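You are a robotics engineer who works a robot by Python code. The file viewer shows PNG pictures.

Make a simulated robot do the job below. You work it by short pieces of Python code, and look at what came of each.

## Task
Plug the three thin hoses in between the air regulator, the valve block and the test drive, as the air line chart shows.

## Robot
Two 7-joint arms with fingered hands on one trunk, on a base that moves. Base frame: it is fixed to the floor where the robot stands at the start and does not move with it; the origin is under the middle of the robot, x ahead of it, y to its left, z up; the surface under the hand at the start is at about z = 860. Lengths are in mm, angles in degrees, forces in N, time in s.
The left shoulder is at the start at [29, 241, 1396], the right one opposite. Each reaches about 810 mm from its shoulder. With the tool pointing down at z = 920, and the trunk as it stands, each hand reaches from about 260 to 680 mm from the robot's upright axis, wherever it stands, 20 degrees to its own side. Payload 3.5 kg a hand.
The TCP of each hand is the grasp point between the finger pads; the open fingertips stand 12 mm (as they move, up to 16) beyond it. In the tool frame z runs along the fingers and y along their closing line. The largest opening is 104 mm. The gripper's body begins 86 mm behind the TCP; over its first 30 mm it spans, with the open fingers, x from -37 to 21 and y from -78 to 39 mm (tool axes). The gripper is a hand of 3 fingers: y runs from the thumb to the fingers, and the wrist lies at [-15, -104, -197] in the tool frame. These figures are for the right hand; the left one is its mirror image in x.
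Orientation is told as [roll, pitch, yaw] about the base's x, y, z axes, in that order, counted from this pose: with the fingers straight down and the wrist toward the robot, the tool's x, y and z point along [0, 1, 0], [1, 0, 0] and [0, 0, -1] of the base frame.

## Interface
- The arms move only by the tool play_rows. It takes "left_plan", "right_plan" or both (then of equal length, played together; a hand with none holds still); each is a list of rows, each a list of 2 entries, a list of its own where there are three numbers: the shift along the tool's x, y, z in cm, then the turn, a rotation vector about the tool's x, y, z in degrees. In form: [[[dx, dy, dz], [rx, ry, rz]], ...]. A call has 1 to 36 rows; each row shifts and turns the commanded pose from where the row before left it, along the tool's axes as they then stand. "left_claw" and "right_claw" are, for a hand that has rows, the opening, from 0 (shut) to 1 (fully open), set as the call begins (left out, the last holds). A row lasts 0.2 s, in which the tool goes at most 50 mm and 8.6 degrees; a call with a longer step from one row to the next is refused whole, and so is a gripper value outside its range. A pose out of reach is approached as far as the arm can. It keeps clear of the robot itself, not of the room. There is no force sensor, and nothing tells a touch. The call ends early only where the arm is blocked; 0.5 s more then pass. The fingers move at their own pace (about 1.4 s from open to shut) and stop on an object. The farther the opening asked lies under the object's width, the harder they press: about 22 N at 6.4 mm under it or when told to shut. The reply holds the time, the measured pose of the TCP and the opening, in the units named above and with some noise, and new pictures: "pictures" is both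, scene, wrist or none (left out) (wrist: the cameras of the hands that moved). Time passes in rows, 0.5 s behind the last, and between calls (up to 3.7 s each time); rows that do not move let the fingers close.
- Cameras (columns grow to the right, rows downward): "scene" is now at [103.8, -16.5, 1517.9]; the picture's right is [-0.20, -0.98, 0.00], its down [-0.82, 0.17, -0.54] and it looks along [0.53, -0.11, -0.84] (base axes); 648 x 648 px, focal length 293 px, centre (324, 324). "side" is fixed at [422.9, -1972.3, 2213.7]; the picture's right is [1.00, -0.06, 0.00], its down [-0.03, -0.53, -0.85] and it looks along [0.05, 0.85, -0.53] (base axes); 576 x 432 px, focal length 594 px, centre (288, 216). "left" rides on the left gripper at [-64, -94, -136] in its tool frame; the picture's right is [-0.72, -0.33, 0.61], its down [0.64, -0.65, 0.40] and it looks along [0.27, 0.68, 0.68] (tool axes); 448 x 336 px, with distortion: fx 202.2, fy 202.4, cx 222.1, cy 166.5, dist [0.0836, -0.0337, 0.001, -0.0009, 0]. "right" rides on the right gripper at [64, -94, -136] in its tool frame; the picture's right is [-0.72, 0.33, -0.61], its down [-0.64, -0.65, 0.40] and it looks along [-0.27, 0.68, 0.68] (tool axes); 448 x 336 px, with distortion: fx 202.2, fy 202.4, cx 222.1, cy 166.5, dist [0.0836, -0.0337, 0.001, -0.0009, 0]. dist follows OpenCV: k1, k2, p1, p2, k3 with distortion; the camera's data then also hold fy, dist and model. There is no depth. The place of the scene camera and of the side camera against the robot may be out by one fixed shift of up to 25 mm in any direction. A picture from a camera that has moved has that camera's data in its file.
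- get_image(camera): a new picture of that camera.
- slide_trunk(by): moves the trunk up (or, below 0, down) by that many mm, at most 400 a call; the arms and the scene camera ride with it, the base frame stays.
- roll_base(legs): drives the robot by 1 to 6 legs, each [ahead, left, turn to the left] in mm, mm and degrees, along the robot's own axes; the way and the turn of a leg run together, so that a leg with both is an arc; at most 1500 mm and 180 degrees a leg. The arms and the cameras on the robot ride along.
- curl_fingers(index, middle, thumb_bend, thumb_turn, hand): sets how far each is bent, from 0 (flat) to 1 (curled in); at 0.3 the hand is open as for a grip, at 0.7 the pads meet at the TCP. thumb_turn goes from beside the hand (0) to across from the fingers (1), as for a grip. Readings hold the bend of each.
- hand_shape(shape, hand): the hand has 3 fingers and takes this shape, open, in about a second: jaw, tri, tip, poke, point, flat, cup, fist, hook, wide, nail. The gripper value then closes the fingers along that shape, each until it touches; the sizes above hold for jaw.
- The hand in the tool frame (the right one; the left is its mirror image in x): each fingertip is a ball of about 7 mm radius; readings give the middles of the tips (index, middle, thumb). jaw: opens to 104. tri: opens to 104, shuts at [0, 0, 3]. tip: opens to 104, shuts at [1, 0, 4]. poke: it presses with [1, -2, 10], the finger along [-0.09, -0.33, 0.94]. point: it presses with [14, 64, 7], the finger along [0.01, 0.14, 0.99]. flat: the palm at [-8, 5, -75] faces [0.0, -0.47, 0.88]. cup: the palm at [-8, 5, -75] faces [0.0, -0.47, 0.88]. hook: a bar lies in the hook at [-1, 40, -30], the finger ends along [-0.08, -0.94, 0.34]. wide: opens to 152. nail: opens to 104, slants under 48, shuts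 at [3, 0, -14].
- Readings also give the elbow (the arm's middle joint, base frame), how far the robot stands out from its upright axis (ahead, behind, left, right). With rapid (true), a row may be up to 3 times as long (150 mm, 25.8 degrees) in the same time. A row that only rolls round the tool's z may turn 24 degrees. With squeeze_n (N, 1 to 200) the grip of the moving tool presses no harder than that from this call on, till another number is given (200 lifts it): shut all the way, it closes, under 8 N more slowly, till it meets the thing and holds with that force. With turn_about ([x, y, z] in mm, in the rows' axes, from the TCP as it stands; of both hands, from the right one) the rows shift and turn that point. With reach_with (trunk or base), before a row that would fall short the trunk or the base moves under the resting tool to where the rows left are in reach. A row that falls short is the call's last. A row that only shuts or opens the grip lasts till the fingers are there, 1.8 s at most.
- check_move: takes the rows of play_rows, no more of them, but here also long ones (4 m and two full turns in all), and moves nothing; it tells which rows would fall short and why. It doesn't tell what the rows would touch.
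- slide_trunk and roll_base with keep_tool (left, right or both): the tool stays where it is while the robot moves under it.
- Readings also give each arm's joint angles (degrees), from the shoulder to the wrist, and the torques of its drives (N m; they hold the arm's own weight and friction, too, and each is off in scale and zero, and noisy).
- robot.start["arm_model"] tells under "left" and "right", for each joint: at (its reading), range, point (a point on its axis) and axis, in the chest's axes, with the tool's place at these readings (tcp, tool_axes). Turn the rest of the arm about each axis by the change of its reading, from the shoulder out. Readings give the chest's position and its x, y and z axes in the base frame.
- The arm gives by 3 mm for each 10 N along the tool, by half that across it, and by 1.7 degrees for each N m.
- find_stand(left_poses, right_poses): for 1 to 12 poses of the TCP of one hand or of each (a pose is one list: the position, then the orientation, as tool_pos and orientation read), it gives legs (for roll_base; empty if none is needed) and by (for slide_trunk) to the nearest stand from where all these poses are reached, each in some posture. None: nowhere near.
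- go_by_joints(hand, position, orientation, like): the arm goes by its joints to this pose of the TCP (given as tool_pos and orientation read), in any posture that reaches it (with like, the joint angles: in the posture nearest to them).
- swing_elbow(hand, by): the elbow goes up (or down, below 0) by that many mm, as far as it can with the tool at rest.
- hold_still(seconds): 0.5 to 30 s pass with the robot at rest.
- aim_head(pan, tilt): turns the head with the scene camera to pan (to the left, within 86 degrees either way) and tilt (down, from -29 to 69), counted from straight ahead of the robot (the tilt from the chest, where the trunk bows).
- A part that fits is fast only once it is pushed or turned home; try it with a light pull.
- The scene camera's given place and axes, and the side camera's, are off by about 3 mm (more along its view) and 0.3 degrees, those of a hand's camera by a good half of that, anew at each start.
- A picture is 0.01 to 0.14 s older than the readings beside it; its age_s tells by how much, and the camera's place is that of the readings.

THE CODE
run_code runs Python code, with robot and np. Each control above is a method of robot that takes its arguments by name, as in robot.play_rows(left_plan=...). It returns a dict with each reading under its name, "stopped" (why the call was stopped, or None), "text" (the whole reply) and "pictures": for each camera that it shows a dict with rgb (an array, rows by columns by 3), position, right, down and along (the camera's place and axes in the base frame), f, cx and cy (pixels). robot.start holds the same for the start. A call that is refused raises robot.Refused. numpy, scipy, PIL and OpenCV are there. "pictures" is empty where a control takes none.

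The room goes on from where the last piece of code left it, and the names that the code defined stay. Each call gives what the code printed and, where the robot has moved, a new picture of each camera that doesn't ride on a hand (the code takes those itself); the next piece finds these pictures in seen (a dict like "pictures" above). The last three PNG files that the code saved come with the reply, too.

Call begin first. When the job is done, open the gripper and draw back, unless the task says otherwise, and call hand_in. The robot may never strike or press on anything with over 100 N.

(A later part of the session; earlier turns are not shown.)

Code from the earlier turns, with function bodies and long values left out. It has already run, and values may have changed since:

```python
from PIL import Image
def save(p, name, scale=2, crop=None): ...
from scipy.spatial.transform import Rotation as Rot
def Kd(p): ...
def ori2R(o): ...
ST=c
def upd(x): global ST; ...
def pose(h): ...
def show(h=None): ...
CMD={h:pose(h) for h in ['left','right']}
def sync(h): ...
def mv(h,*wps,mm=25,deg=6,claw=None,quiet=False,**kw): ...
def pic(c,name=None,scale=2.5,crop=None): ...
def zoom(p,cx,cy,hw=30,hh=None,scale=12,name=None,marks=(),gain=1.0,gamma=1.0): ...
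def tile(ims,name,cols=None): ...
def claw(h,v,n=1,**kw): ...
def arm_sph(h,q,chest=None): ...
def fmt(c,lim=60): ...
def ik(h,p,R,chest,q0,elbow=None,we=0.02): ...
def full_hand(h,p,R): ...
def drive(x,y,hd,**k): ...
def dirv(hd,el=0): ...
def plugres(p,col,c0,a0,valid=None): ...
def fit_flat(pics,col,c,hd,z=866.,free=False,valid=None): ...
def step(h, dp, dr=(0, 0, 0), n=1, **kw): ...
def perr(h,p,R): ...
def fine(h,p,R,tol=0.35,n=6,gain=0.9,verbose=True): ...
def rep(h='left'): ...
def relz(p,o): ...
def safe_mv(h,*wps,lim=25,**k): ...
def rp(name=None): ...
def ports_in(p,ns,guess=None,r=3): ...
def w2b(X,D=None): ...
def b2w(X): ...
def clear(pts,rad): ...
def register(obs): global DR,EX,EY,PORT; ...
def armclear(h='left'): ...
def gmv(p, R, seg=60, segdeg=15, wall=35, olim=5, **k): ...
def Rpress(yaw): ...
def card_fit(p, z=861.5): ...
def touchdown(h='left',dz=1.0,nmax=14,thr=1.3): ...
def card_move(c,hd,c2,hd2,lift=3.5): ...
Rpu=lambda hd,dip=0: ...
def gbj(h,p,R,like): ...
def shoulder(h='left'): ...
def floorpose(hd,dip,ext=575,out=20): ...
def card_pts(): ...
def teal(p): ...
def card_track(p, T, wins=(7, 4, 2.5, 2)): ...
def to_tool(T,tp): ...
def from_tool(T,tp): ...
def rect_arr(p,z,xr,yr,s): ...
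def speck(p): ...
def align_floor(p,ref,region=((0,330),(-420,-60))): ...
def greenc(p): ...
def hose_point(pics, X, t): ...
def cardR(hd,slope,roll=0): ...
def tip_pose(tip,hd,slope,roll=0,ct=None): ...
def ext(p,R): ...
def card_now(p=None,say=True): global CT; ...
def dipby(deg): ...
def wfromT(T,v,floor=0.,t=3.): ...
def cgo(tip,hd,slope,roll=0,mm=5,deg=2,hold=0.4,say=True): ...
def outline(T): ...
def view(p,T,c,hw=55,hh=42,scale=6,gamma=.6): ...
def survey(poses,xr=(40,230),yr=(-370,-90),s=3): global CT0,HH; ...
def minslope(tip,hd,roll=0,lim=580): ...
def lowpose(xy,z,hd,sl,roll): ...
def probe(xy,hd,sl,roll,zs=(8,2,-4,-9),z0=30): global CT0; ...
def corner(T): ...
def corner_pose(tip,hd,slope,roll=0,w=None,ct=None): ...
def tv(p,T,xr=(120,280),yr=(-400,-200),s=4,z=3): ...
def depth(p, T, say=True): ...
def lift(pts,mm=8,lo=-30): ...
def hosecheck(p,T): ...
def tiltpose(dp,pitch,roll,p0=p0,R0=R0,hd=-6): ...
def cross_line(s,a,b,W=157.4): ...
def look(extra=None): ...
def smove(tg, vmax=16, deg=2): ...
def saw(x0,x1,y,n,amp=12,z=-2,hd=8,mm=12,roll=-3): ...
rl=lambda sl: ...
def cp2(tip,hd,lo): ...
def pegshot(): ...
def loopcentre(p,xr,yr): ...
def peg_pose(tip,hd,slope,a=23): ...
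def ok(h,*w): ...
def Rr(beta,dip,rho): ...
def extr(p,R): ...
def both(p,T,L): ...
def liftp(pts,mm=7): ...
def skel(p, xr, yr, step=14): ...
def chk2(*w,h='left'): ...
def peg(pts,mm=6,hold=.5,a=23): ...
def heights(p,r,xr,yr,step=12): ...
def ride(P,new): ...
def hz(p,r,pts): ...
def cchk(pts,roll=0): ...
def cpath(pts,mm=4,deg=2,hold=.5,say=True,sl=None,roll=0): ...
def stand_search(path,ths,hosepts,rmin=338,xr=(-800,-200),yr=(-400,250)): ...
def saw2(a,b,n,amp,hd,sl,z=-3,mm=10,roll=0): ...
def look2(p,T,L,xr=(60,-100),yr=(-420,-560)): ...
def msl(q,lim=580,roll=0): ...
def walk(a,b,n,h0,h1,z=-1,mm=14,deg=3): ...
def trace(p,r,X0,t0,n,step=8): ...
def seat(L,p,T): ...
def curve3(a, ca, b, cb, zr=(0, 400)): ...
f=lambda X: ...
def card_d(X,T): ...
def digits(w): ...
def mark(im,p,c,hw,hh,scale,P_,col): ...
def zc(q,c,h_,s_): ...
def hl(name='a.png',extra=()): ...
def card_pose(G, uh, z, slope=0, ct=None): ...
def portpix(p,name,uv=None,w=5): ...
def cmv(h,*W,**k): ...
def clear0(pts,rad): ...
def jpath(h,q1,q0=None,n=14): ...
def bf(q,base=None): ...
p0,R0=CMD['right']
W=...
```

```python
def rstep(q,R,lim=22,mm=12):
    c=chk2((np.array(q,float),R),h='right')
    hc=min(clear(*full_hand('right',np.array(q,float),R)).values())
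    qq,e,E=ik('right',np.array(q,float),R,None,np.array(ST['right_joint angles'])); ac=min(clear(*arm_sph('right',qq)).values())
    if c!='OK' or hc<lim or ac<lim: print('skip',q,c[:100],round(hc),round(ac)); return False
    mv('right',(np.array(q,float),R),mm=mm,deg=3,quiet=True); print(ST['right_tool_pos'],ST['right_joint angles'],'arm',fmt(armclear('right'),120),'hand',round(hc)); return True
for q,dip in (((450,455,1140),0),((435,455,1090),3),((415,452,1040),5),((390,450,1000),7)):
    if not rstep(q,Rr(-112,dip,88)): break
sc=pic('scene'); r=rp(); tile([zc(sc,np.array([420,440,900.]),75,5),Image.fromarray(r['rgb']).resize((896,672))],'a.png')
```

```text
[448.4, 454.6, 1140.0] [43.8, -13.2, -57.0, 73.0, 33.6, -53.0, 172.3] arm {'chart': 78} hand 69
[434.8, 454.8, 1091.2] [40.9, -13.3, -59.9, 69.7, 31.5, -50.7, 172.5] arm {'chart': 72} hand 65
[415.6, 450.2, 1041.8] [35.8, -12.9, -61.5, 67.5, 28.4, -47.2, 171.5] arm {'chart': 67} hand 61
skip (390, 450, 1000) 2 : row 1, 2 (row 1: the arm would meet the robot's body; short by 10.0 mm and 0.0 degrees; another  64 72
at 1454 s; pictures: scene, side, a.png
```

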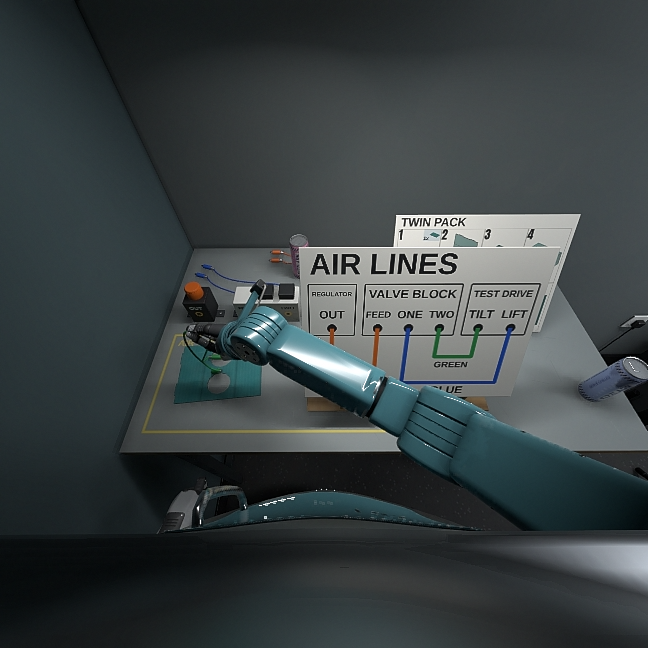

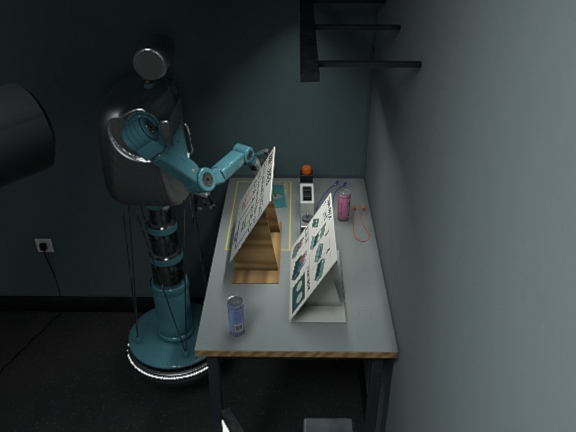

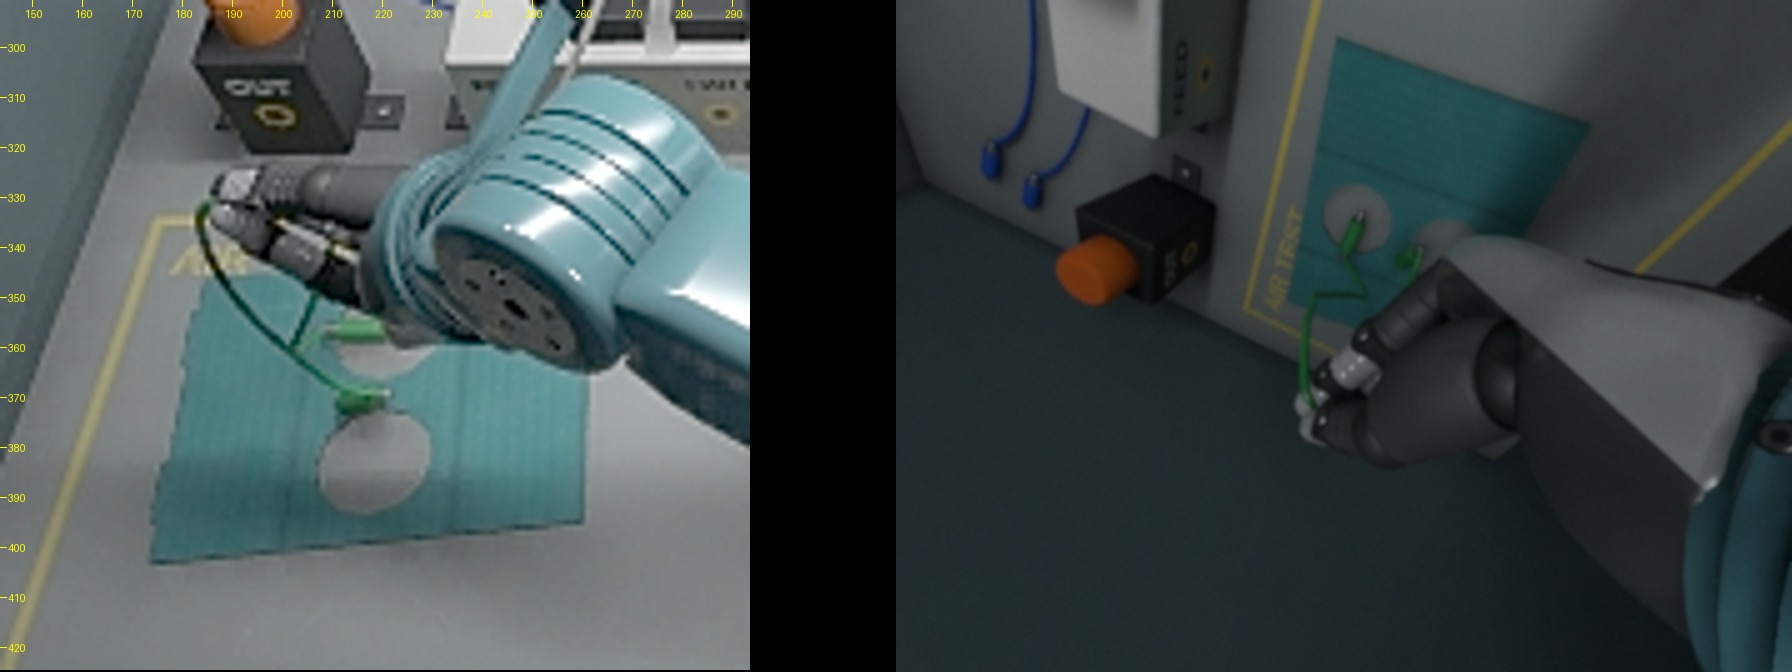

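```python
rstep((450,440,1130),Rr(-112,0,88)); rstep((495,430,1125),Rr(-114,0,88),lim=18); upd(robot.hold_still(seconds=2.))
rstep((470,432,1085),Rr(-113,2,88),lim=18,mm=8); rstep((435,436,1048),Rr(-112,4,88),lim=18,mm=8)
sc=pic('scene'); r=rp(); tile([zc(sc,np.array([420,440,900.]),75,5),Image.fromarray(r['rgb']).resize((896,672))],'a.png')
```

```text
[450.0, 437.7, 1131.4] [43.0, -10.0, -57.5, 75.9, 34.8, -52.8, 172.1] arm {'chart': 66} hand 52
[494.3, 427.6, 1125.8] [50.1, -9.0, -60.6, 66.3, 42.9, -46.1, 170.8] arm {'chart': 30} hand 24
[468.8, 430.8, 1087.0] [46.7, -8.8, -64.0, 66.3, 40.4, -44.3, 172.0] arm {'chart': 33} hand 26
[434.4, 435.0, 1048.8] [41.2, -8.8, -65.6, 68.4, 35.0, -44.8, 173.6] arm {'chart': 46} hand 39
at 1463 s; pictures: scene, side, a.png
```

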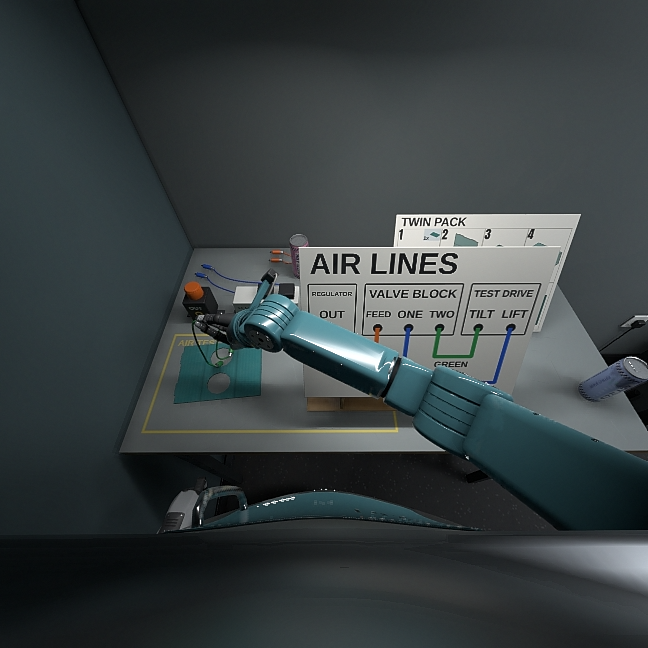

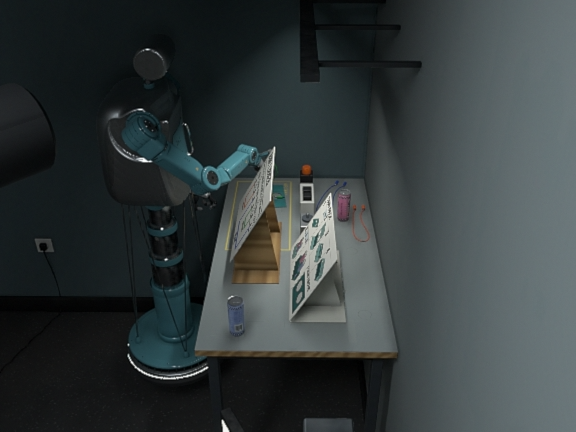

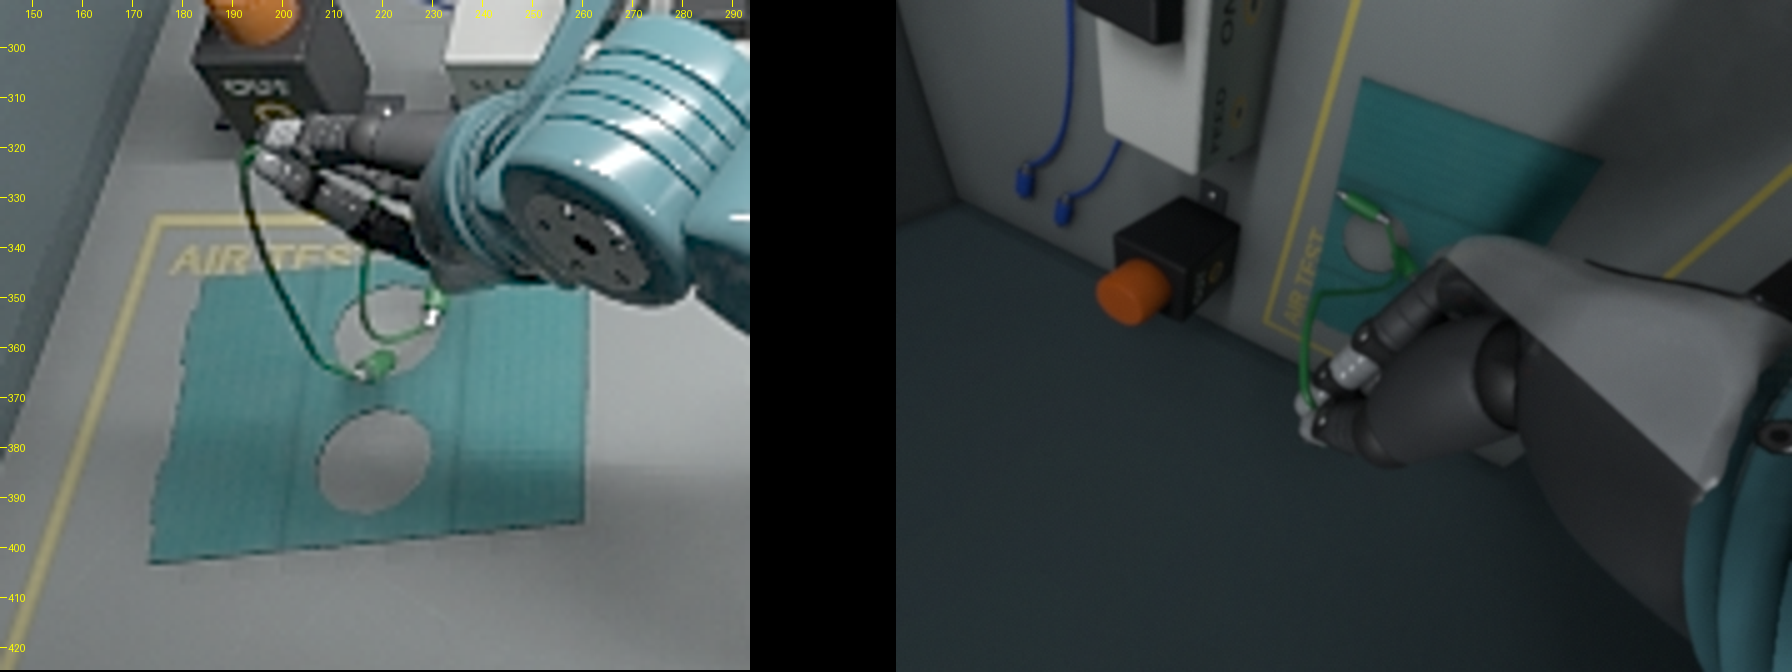

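```python
bx,by,th=ST['robot x, y, heading']
drive(bx-45,by,0); q=CMD['right'][0]; rstep((q[0],q[1],1000),Rr(-112,6,88),mm=8)
bx,by,th=ST['robot x, y, heading']
drive(bx-45,by,0); q=CMD['right'][0]; rstep((q[0],q[1],955),Rr(-112,9,88),mm=8)
sc=pic('scene'); r=rp(); tile([zc(sc,np.array([380,440,900.]),75,5),Image.fromarray(r['rgb']).resize((896,672))],'a.png')
```

```text
left [87.4, 452.2, 780.8] [0.1, -9.9, -0.6] w 30.1 q [-45.8, 7.0, 0.2, 94.1, 3.3, 0.1, 3.5] elb [-234.2, 465.4, 1169.1]
right [391.7, 429.7, 1047.8] [26.0, 85.4, -86.4] w 0.0 q [41.2, -8.8, -65.6, 68.3, 35.0, -44.8, 173.6] elb [162.6, 19.7, 1175.0]
 base [-64.4, 191.3, -0.1] chest [-53.3, 189.9, 1391.7] [0.9996, -0.0031, -0.0273] out [475.0, 240.0, 326.0, 301.0] t 1465.2
[391.0, 429.9, 1001.8] [43.4, -10.2, -72.6, 58.0, 40.5, -36.6, 172.5] arm {'chart': 60} hand 49
left [39.4, 452.6, 781.2] [0.1, -9.9, -0.5] w 30.1 q [-45.8, 7.0, 0.2, 94.1, 3.3, 0.1, 3.5] elb [-277.8, 465.0, 1170.6]
right [345.2, 431.5, 1001.8] [17.8, 83.5, -94.1] w 0.0 q [43.4, -10.2, -72.6, 58.0, 40.6, -36.6, 172.4] elb [121.6, 28.8, 1182.3]
 base [-109.7, 188.6, -0.0] chest [-99.6, 189.9, 1392.2] [0.9997, -0.0008, -0.0263] out [477.0, 240.0, 326.0, 302.0] t 1468.5
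[344.2, 433.0, 954.2] [43.5, -15.4, -75.4, 43.2, 47.4, -30.1, 164.7] arm {'chart': 79} hand 46
at 1470 s; pictures: scene, side, a.png
```

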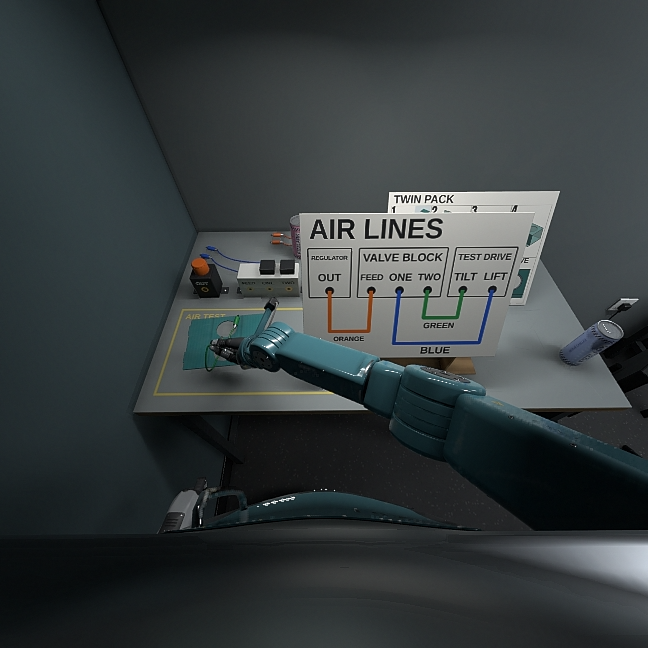

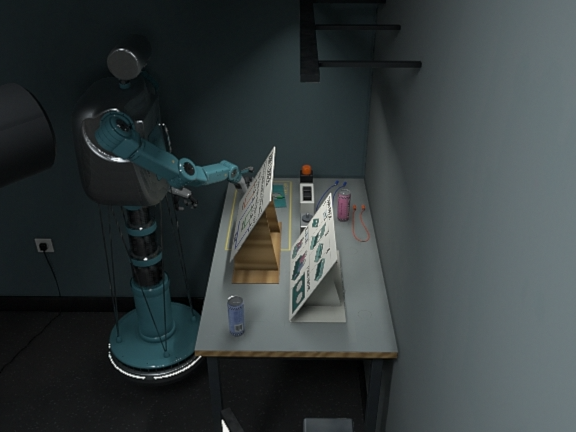

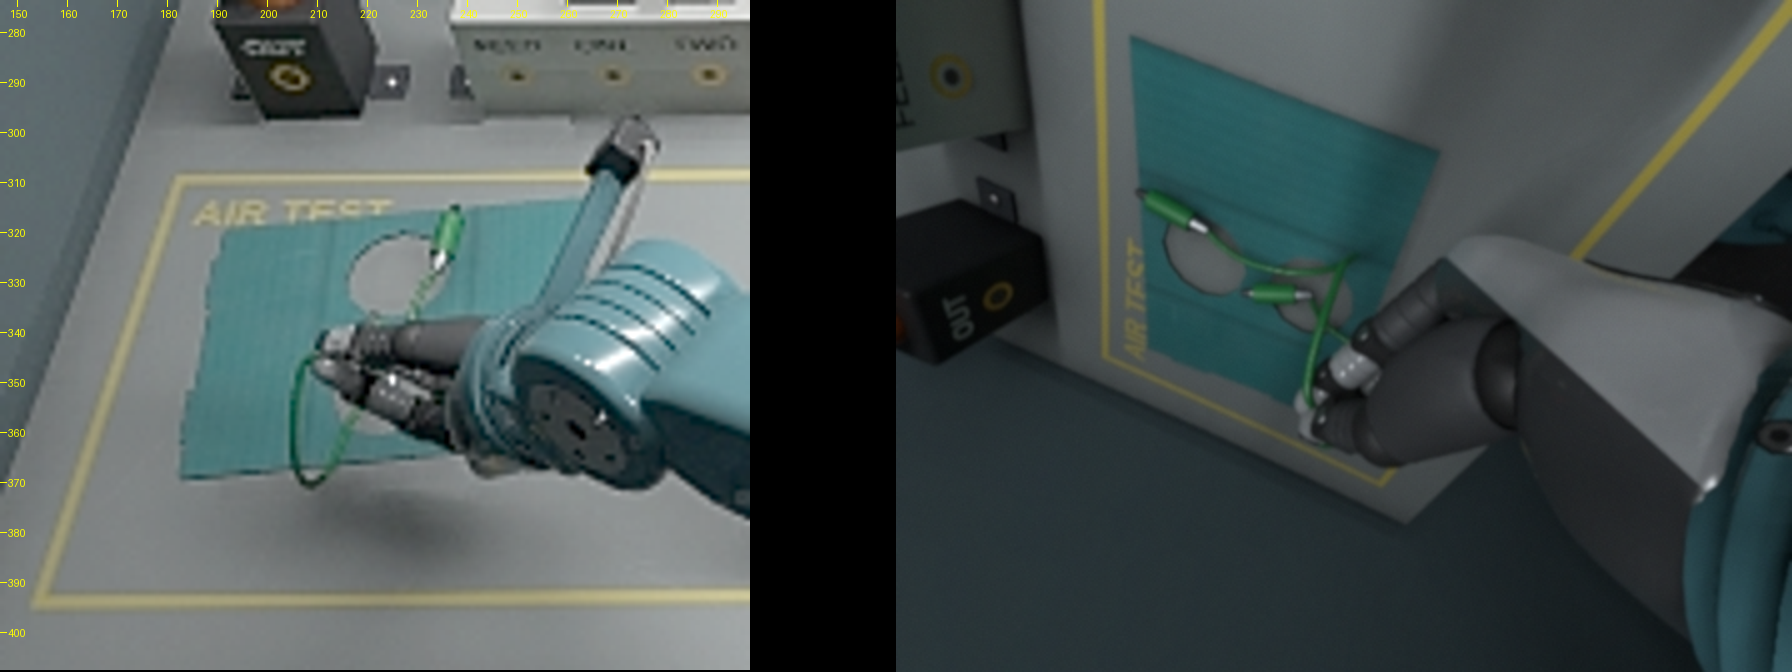

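```python
x=upd(robot.slide_trunk(by=-35)); sync('left'); sync('right'); q=CMD['right'][0]; print(q,fmt(armclear('right'),120),fmt(clear(*full_hand('right',*pose('right'))),80))
R_=Rr(-112,14,88); rstep(q,R_,lim=12)
claw('right',0.22,n=2)
q,R_=CMD['right']; rstep(q-50*R_[:,2],R_,lim=12,mm=8)
sc=pic('scene'); r=rp(); tile([zc(sc,np.array([380,440,900.]),75,5),Image.fromarray(r['rgb']).resize((896,672))],'a.png')
```

```text
[345.3 431.2 920.3] {'chart': 64} {'chart': 55, 'table': 11}
[345.1, 430.9, 919.9] [46.2, -16.4, -77.3, 43.6, 46.2, -36.4, 169.3] arm {'chart': 72} hand 15
[326.0, 388.0, 933.1] [38.6, -4.6, -69.2, 67.3, 35.1, -47.6, 172.8] arm {'chart': 78} hand 27
at 1475 s; pictures: scene, side, a.png
```

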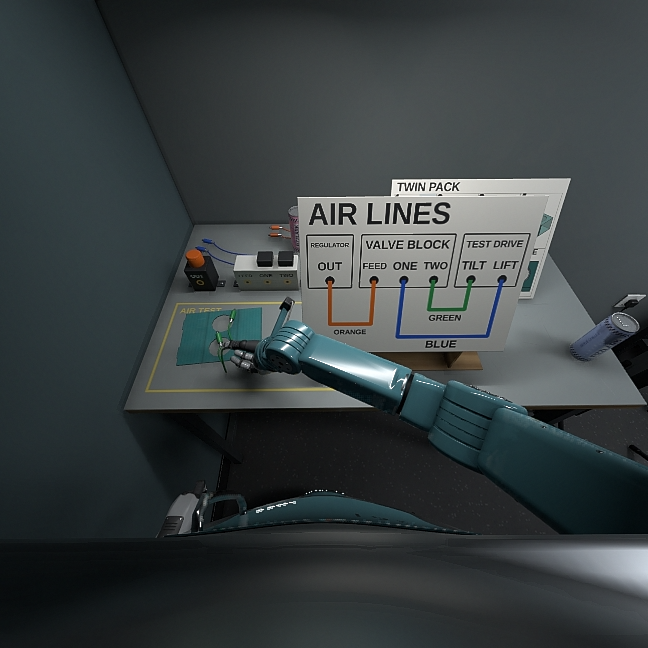

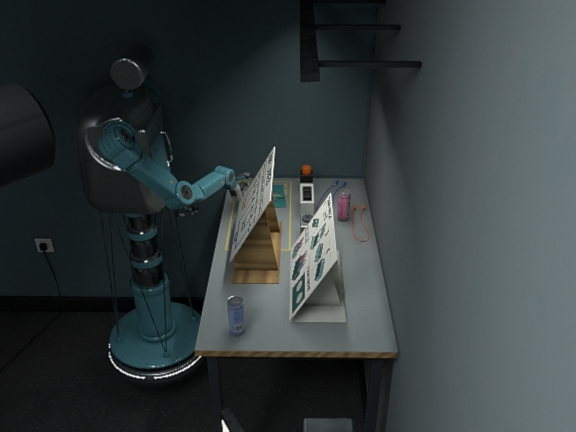

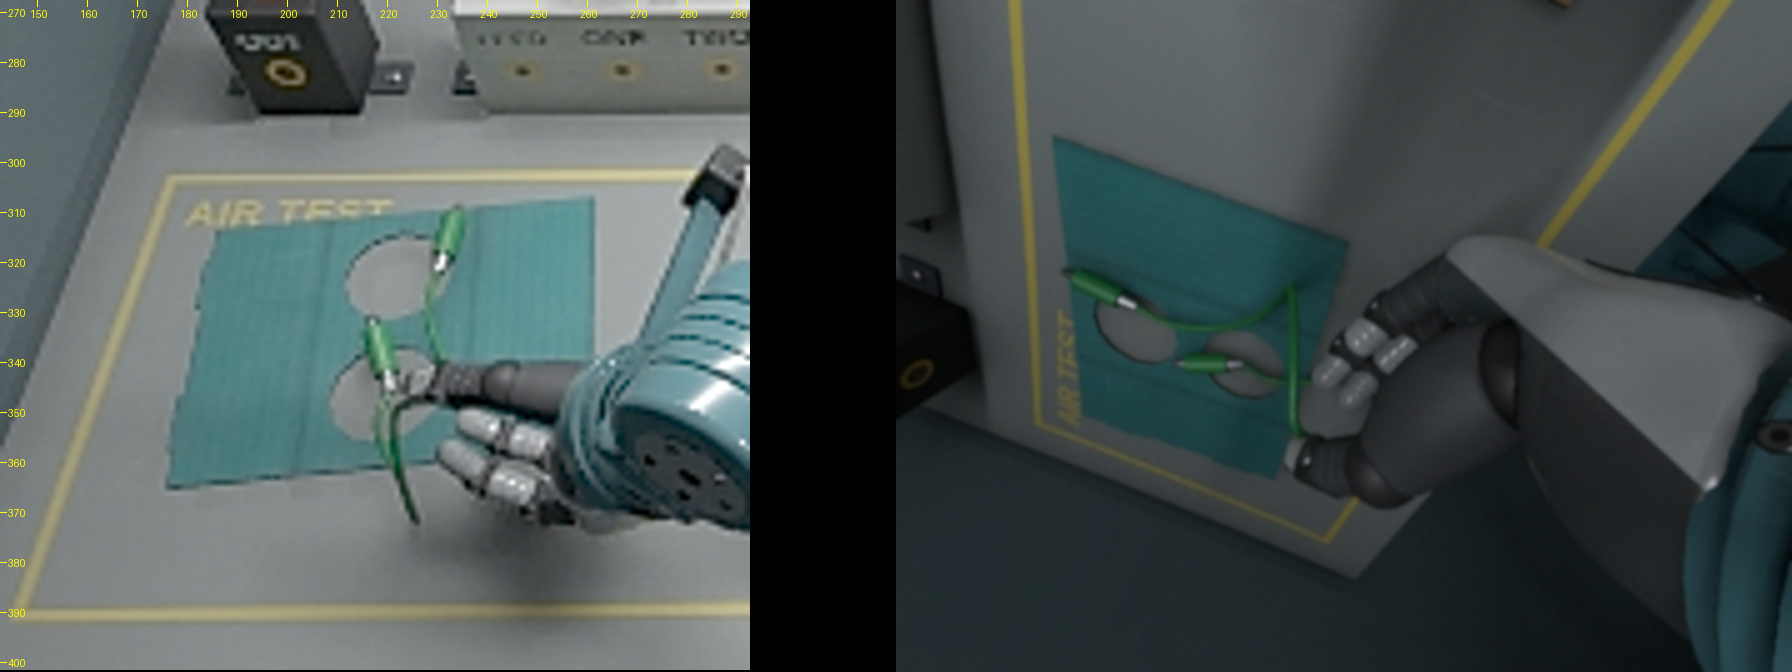

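```python
q,R_=CMD['right']; rstep(q+[-25,-40,15],R_,lim=12,mm=8)
q,R_=CMD['right']; rstep(q+[-15,-25,90],R_,lim=12,mm=12)
sc=pic('scene'); r=rp(); tile([zc(sc,np.array([380,440,900.]),75,5),Image.fromarray(r['rgb']).resize((896,672))],'a.png')
```

```text
[301.8, 345.8, 947.4] [31.5, 3.5, -63.8, 84.4, 30.5, -55.9, 172.7] arm {'chart': 104} hand 35
[288.4, 321.9, 1038.5] [28.3, 4.3, -53.6, 104.5, 29.0, -76.3, 172.7] arm {} hand 73
at 1479 s; pictures: scene, side, a.png
```

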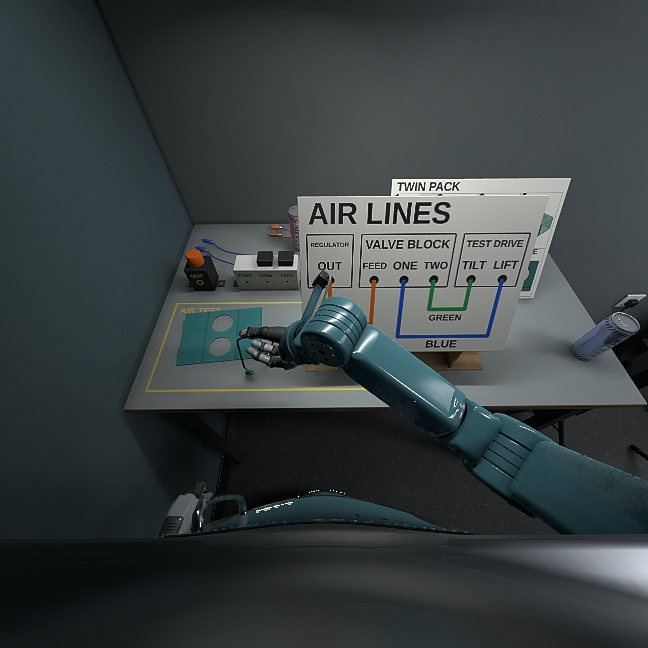

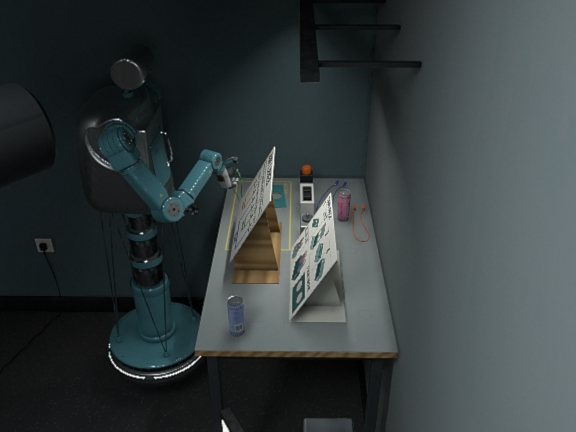

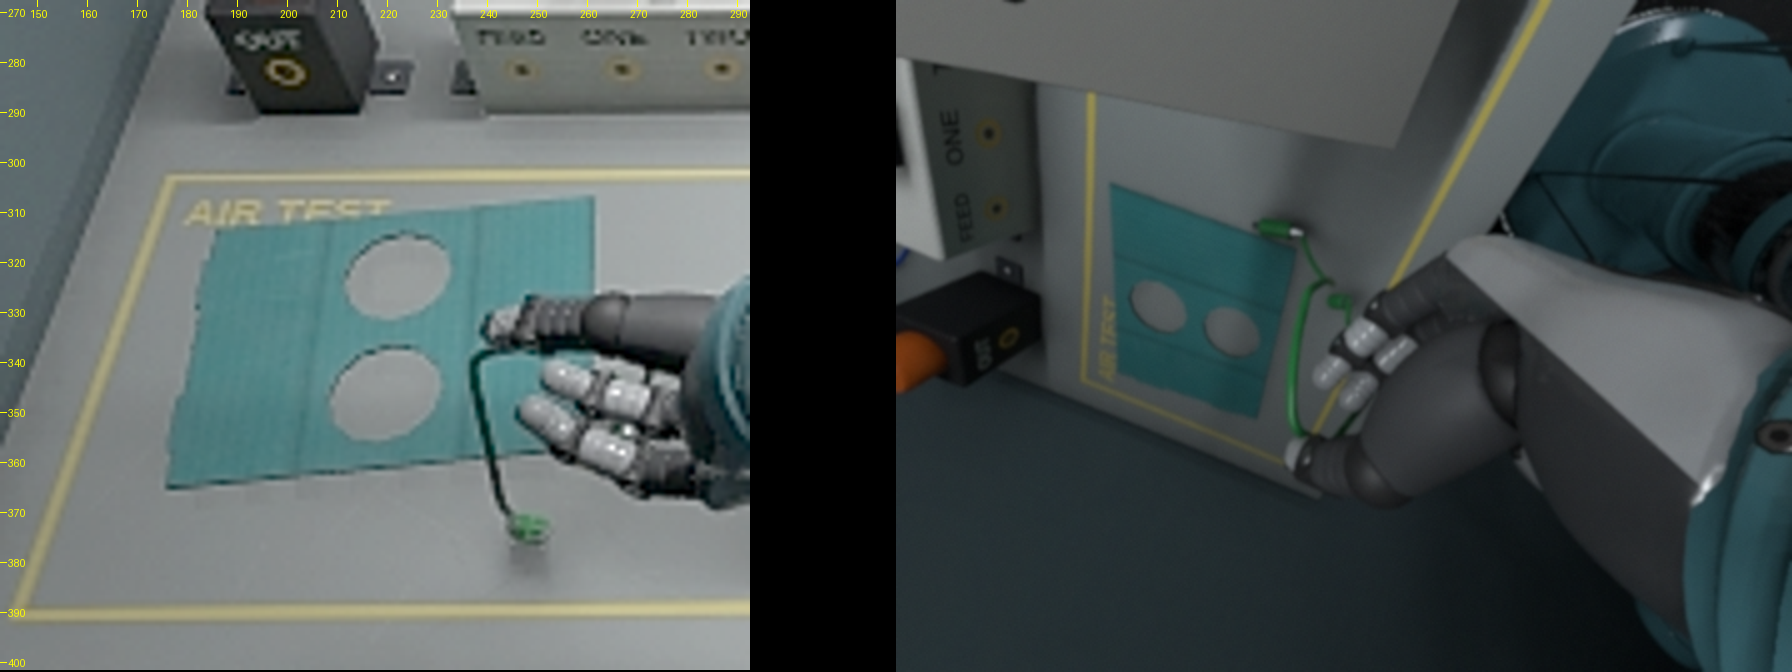

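```python
bx,by,th=ST['robot x, y, heading']
rstep((345,430,1040),Rr(-112,10,88),lim=15,mm=8)
drive(bx+60,by,0); upd(robot.hold_still(seconds=1.))
sc=pic('scene'); r=rp(); sd=pic('side'); c=pose('right')[0]; print(ST['right_fingertips'],ST['right_bend'],fmt(armclear('right'),120))
tile([zc(sc,c,35,9),zoom(r,205,225,35,31,scale=9,gamma=.55),zc(sd,c,20,15)],'a.png')
```

```text
[343.7, 432.5, 1040.5] [41.6, -12.1, -59.1, 72.4, 31.9, -59.7, 172.0] arm {} hand 80
left [100.5, 453.7, 744.5] [0.0, -9.9, -0.4] w 30.1 q [-45.6, 7.0, 0.2, 94.0, 3.5, 0.7, 3.2] elb [-218.9, 467.3, 1136.0]
right [403.5, 432.5, 1039.7] [10.0, 79.7, -101.5] w 25.1 q [41.5, -12.0, -59.1, 72.5, 31.8, -59.7, 172.1] elb [179.2, 36.3, 1140.6]
 base [-49.1, 190.1, 0.1] chest [-33.7, 190.2, 1357.6] [0.9993, 0.0001, -0.0385] out [481.0, 240.0, 326.0, 303.0] t 1485.3
[[6.4, 19.1, 4.1], [-10.6, 19.2, 3.8], [0.0, -20.0, 3.3]] [0.61, 0.61, 0.6, 1.0] {'chart': 73}
at 1486 s; pictures: scene, side, a.png
```

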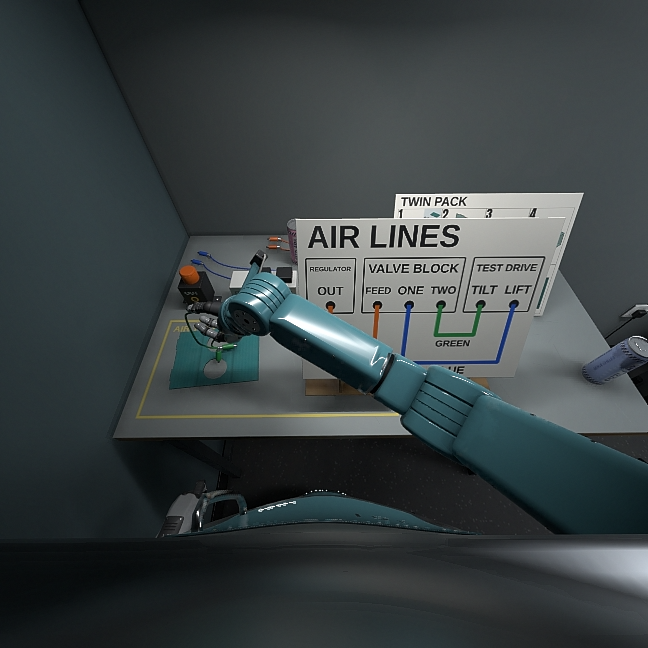

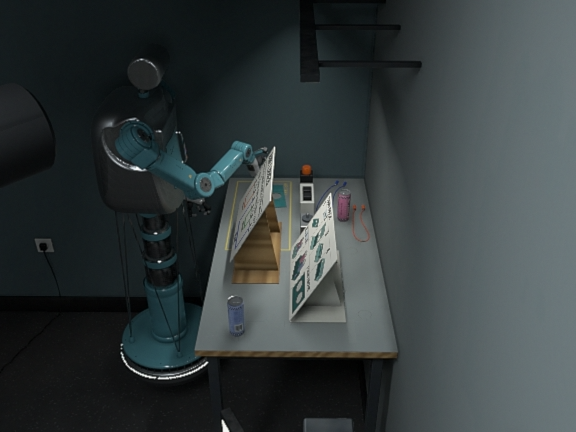

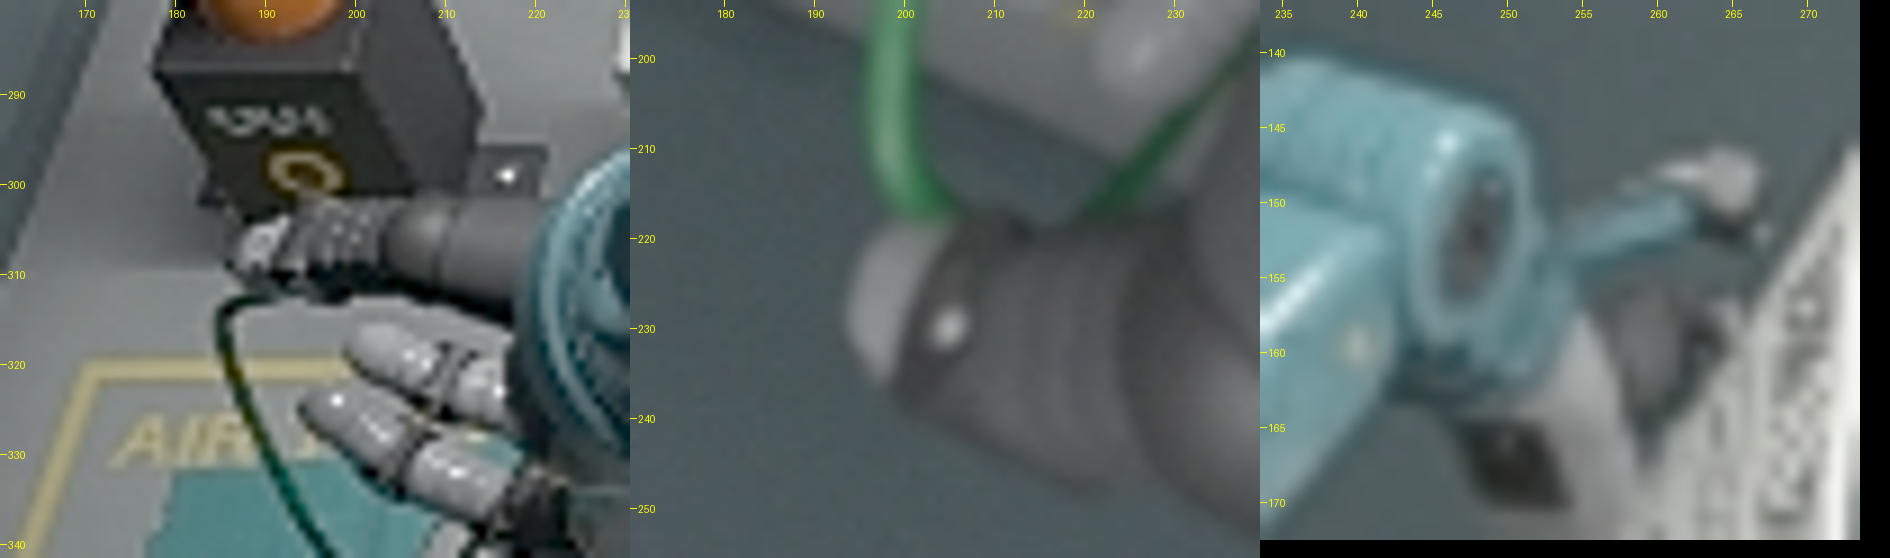

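```python
import inspect
r,sc=hl('a.png')
save(sc,'b.png',1.6)
sd=pic('side'); c=pose('right')[0]
zc(sd,c+[0,0,-60],70,6).save('c.png')
show('right'); print({k:ST[k] for k in ST if 'right' in k})
```

```text
1486.4 [[6.4, 19.1, 4.1], [-10.6, 19.2, 3.8], [0.0, -20.0, 3.3]]
right [403.5, 432.5, 1039.8] [10.0, 79.7, -101.5] w 25.1 q [41.5, -12.0, -59.1, 72.5, 31.9, -59.7, 172.0] elb [179.2, 36.3, 1140.6]
 base [-48.9, 190.1, 0.1] chest [-33.9, 190.2, 1357.6] [0.9993, 0.0001, -0.0382] out [481.0, 240.0, 326.0, 303.0] t 1486.4
{'right_tool_pos': [403.5, 432.5, 1039.8], 'right_orientation': [10.0, 79.7, -101.5], 'right_gripper_width': 25.1, 'right_shape': 'jaw', 'right_bend': [0.61, 0.61, 0.6, 1.0], 'right_fingertips': [[6.4, 19.1, 4.1], [-10.6, 19.2, 3.8], [0.0, -20.0, 3.3]], 'right_joint angles': [41.5, -12.0, -59.1, 72.5, 31.9, -59.7, 172.0], 'right_joint torques': [10.56, -6.47, 2.73, 4.7, -0.02, 0.63, -0.04], 'right_elbow': [179.2, 36.3, 1140.6]}
at 1486 s; pictures: a.png, b.png, c.png
```

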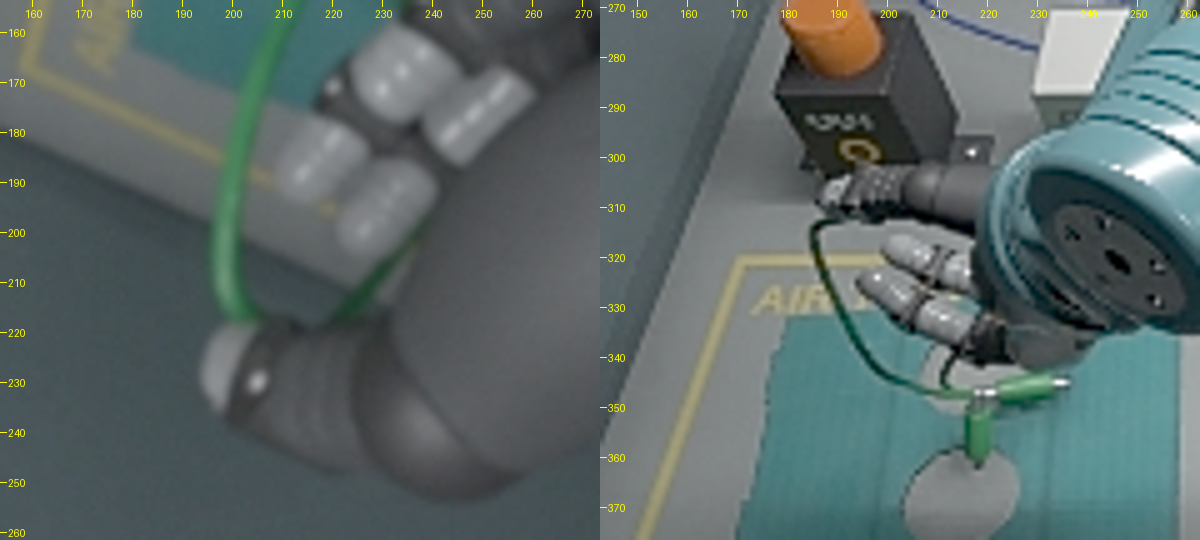

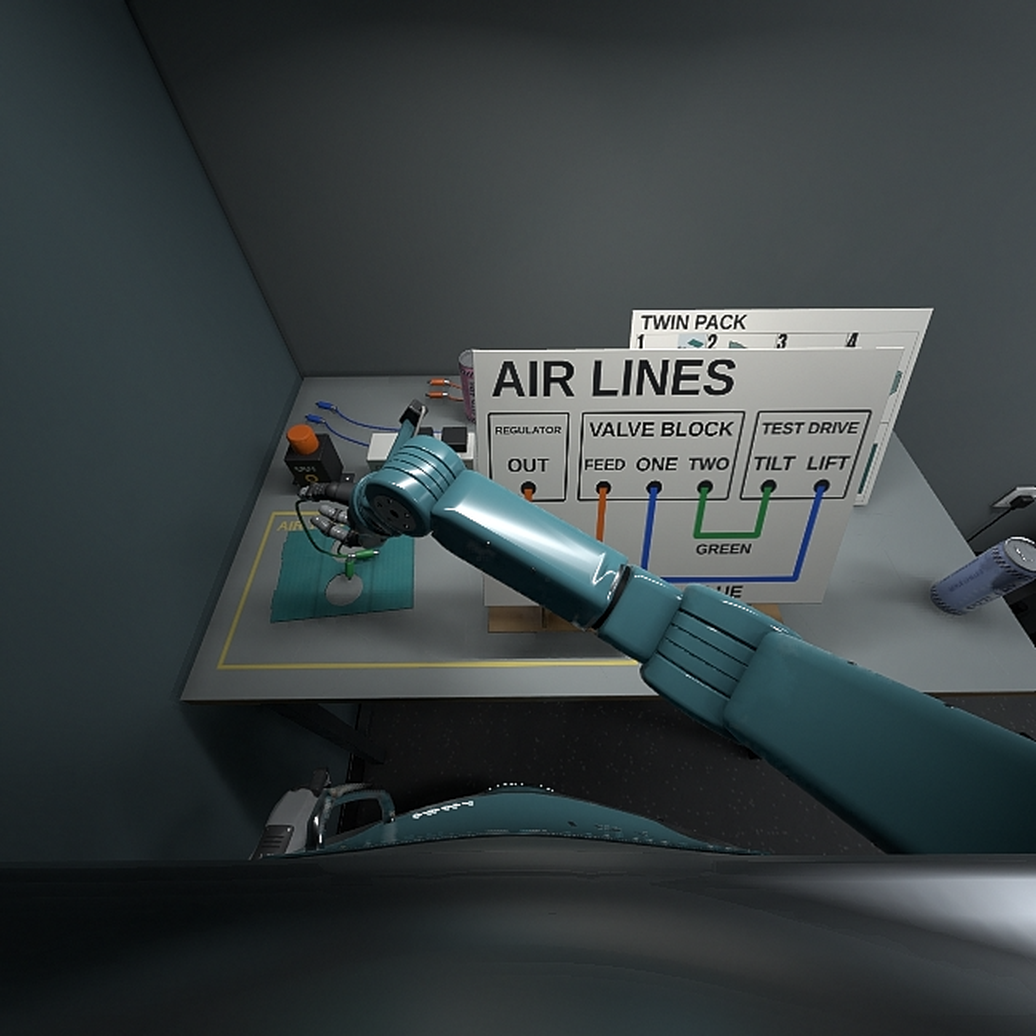

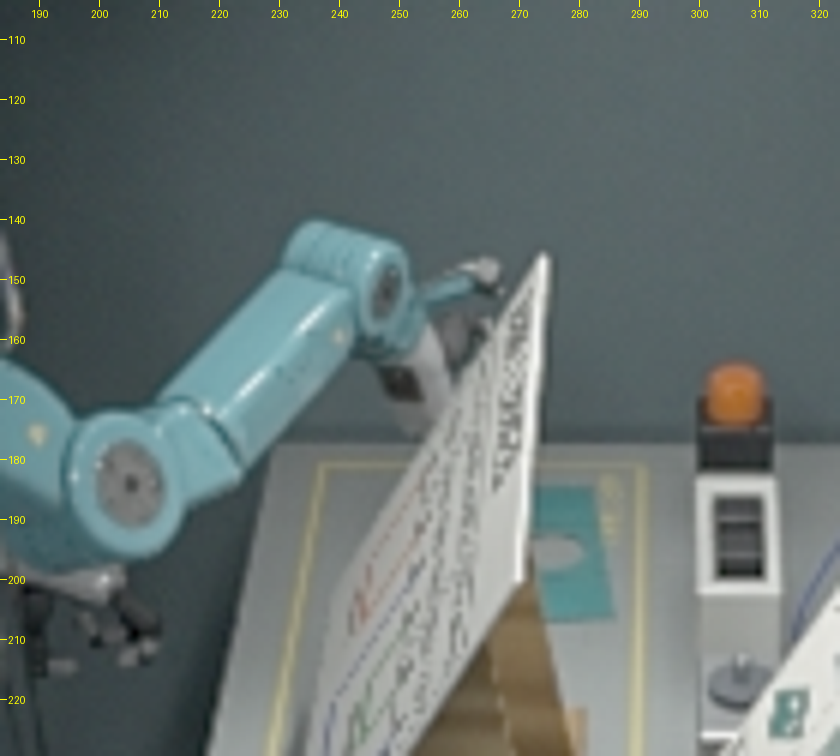

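```python
upd(robot.curl_fingers(thumb_bend=0.3,hand='right'))
r,sc=hl('a.png')
upd(robot.curl_fingers(thumb_bend=0.05,hand='right'))
r,sc=hl('b.png')
save(sc,'c.png',4,(140,230,340,430))
```

```text
1487.5 [[6.4, 19.1, 4.1], [-10.6, 19.2, 3.8], [-5.3, -57.2, 2.1]]
1488.9 [[6.4, 19.1, 4.1], [-10.6, 19.2, 3.8], [-8.5, -73.6, -6.0]]
at 1489 s; pictures: scene, side, a.png, b.png, c.png
```

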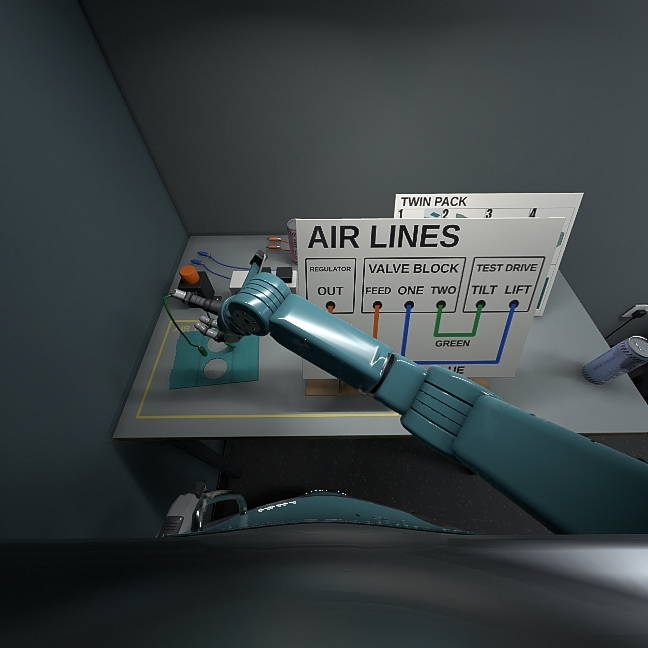

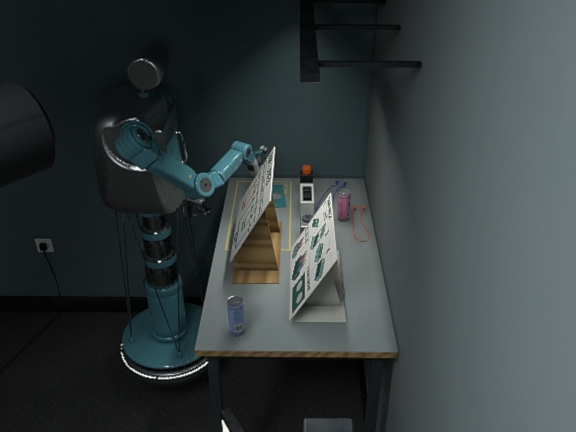

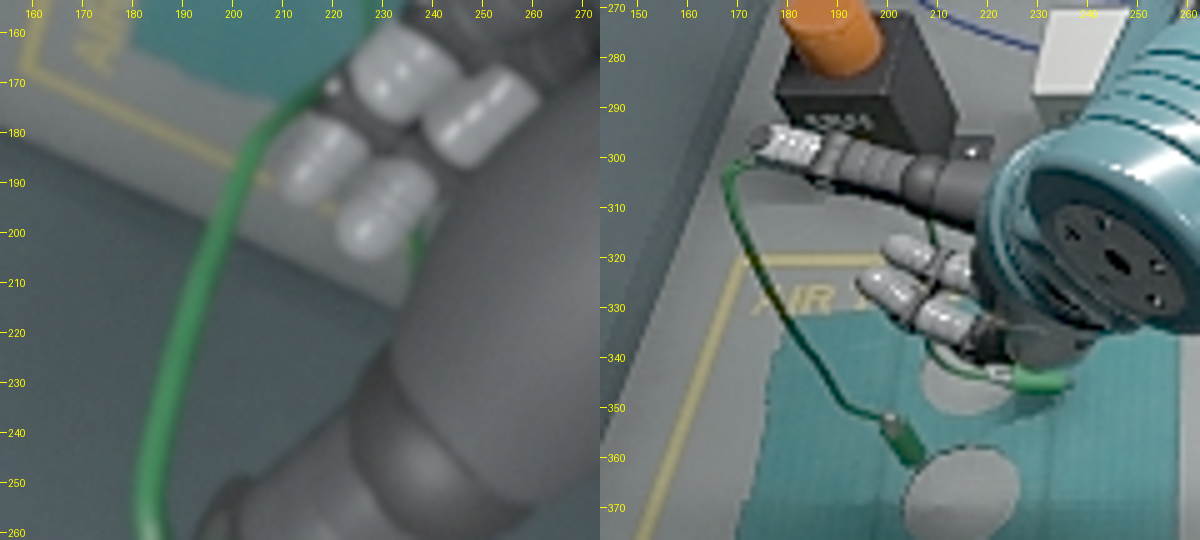

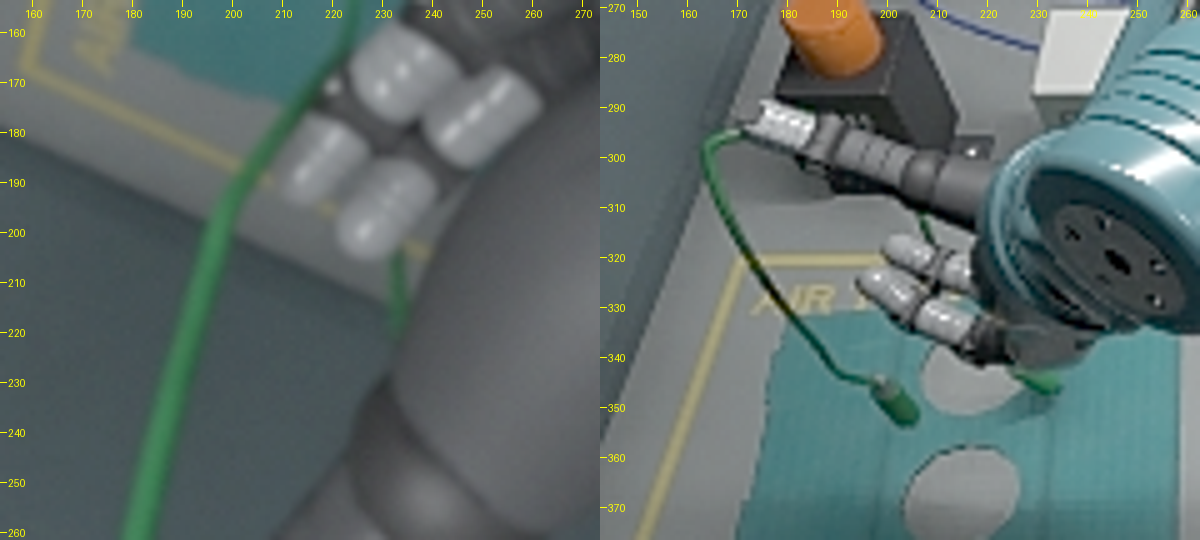

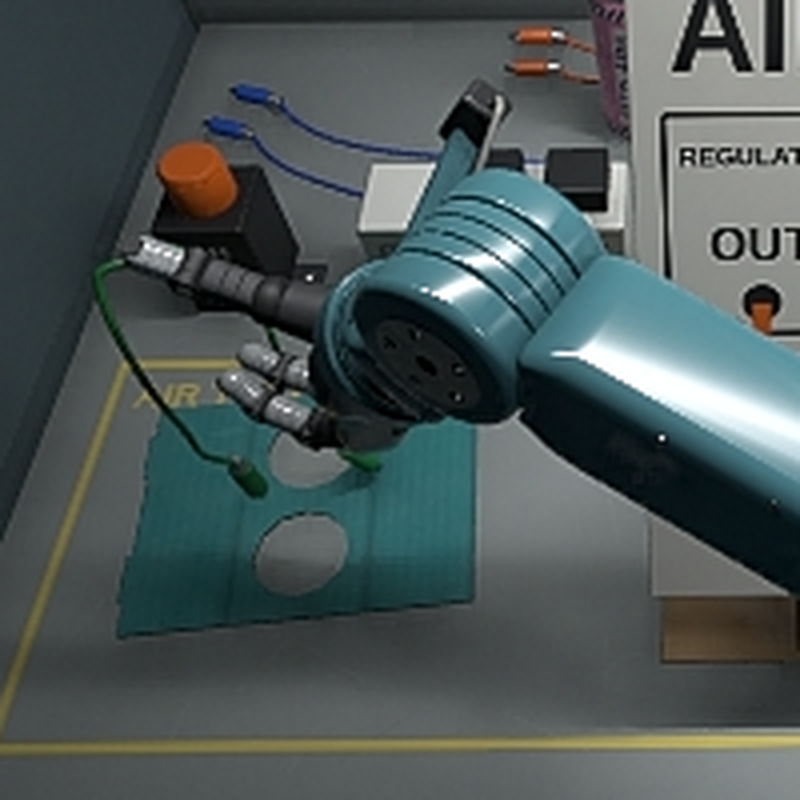

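```python
p,R=CMD['right']
rstep(p+[0,0,40],R)
upd(robot.hold_still(seconds=2))
r=rp(); sc=pic('scene')
save(r,'a.png',2.5); save(sc,'b.png',4,(140,230,340,430))
```

```text
[403.4, 430.0, 1079.5] [42.6, -12.9, -55.9, 77.6, 31.0, -66.8, 173.1] arm {'chart': 91} hand 67
at 1496 s; pictures: scene, side, a.png, b.png
```

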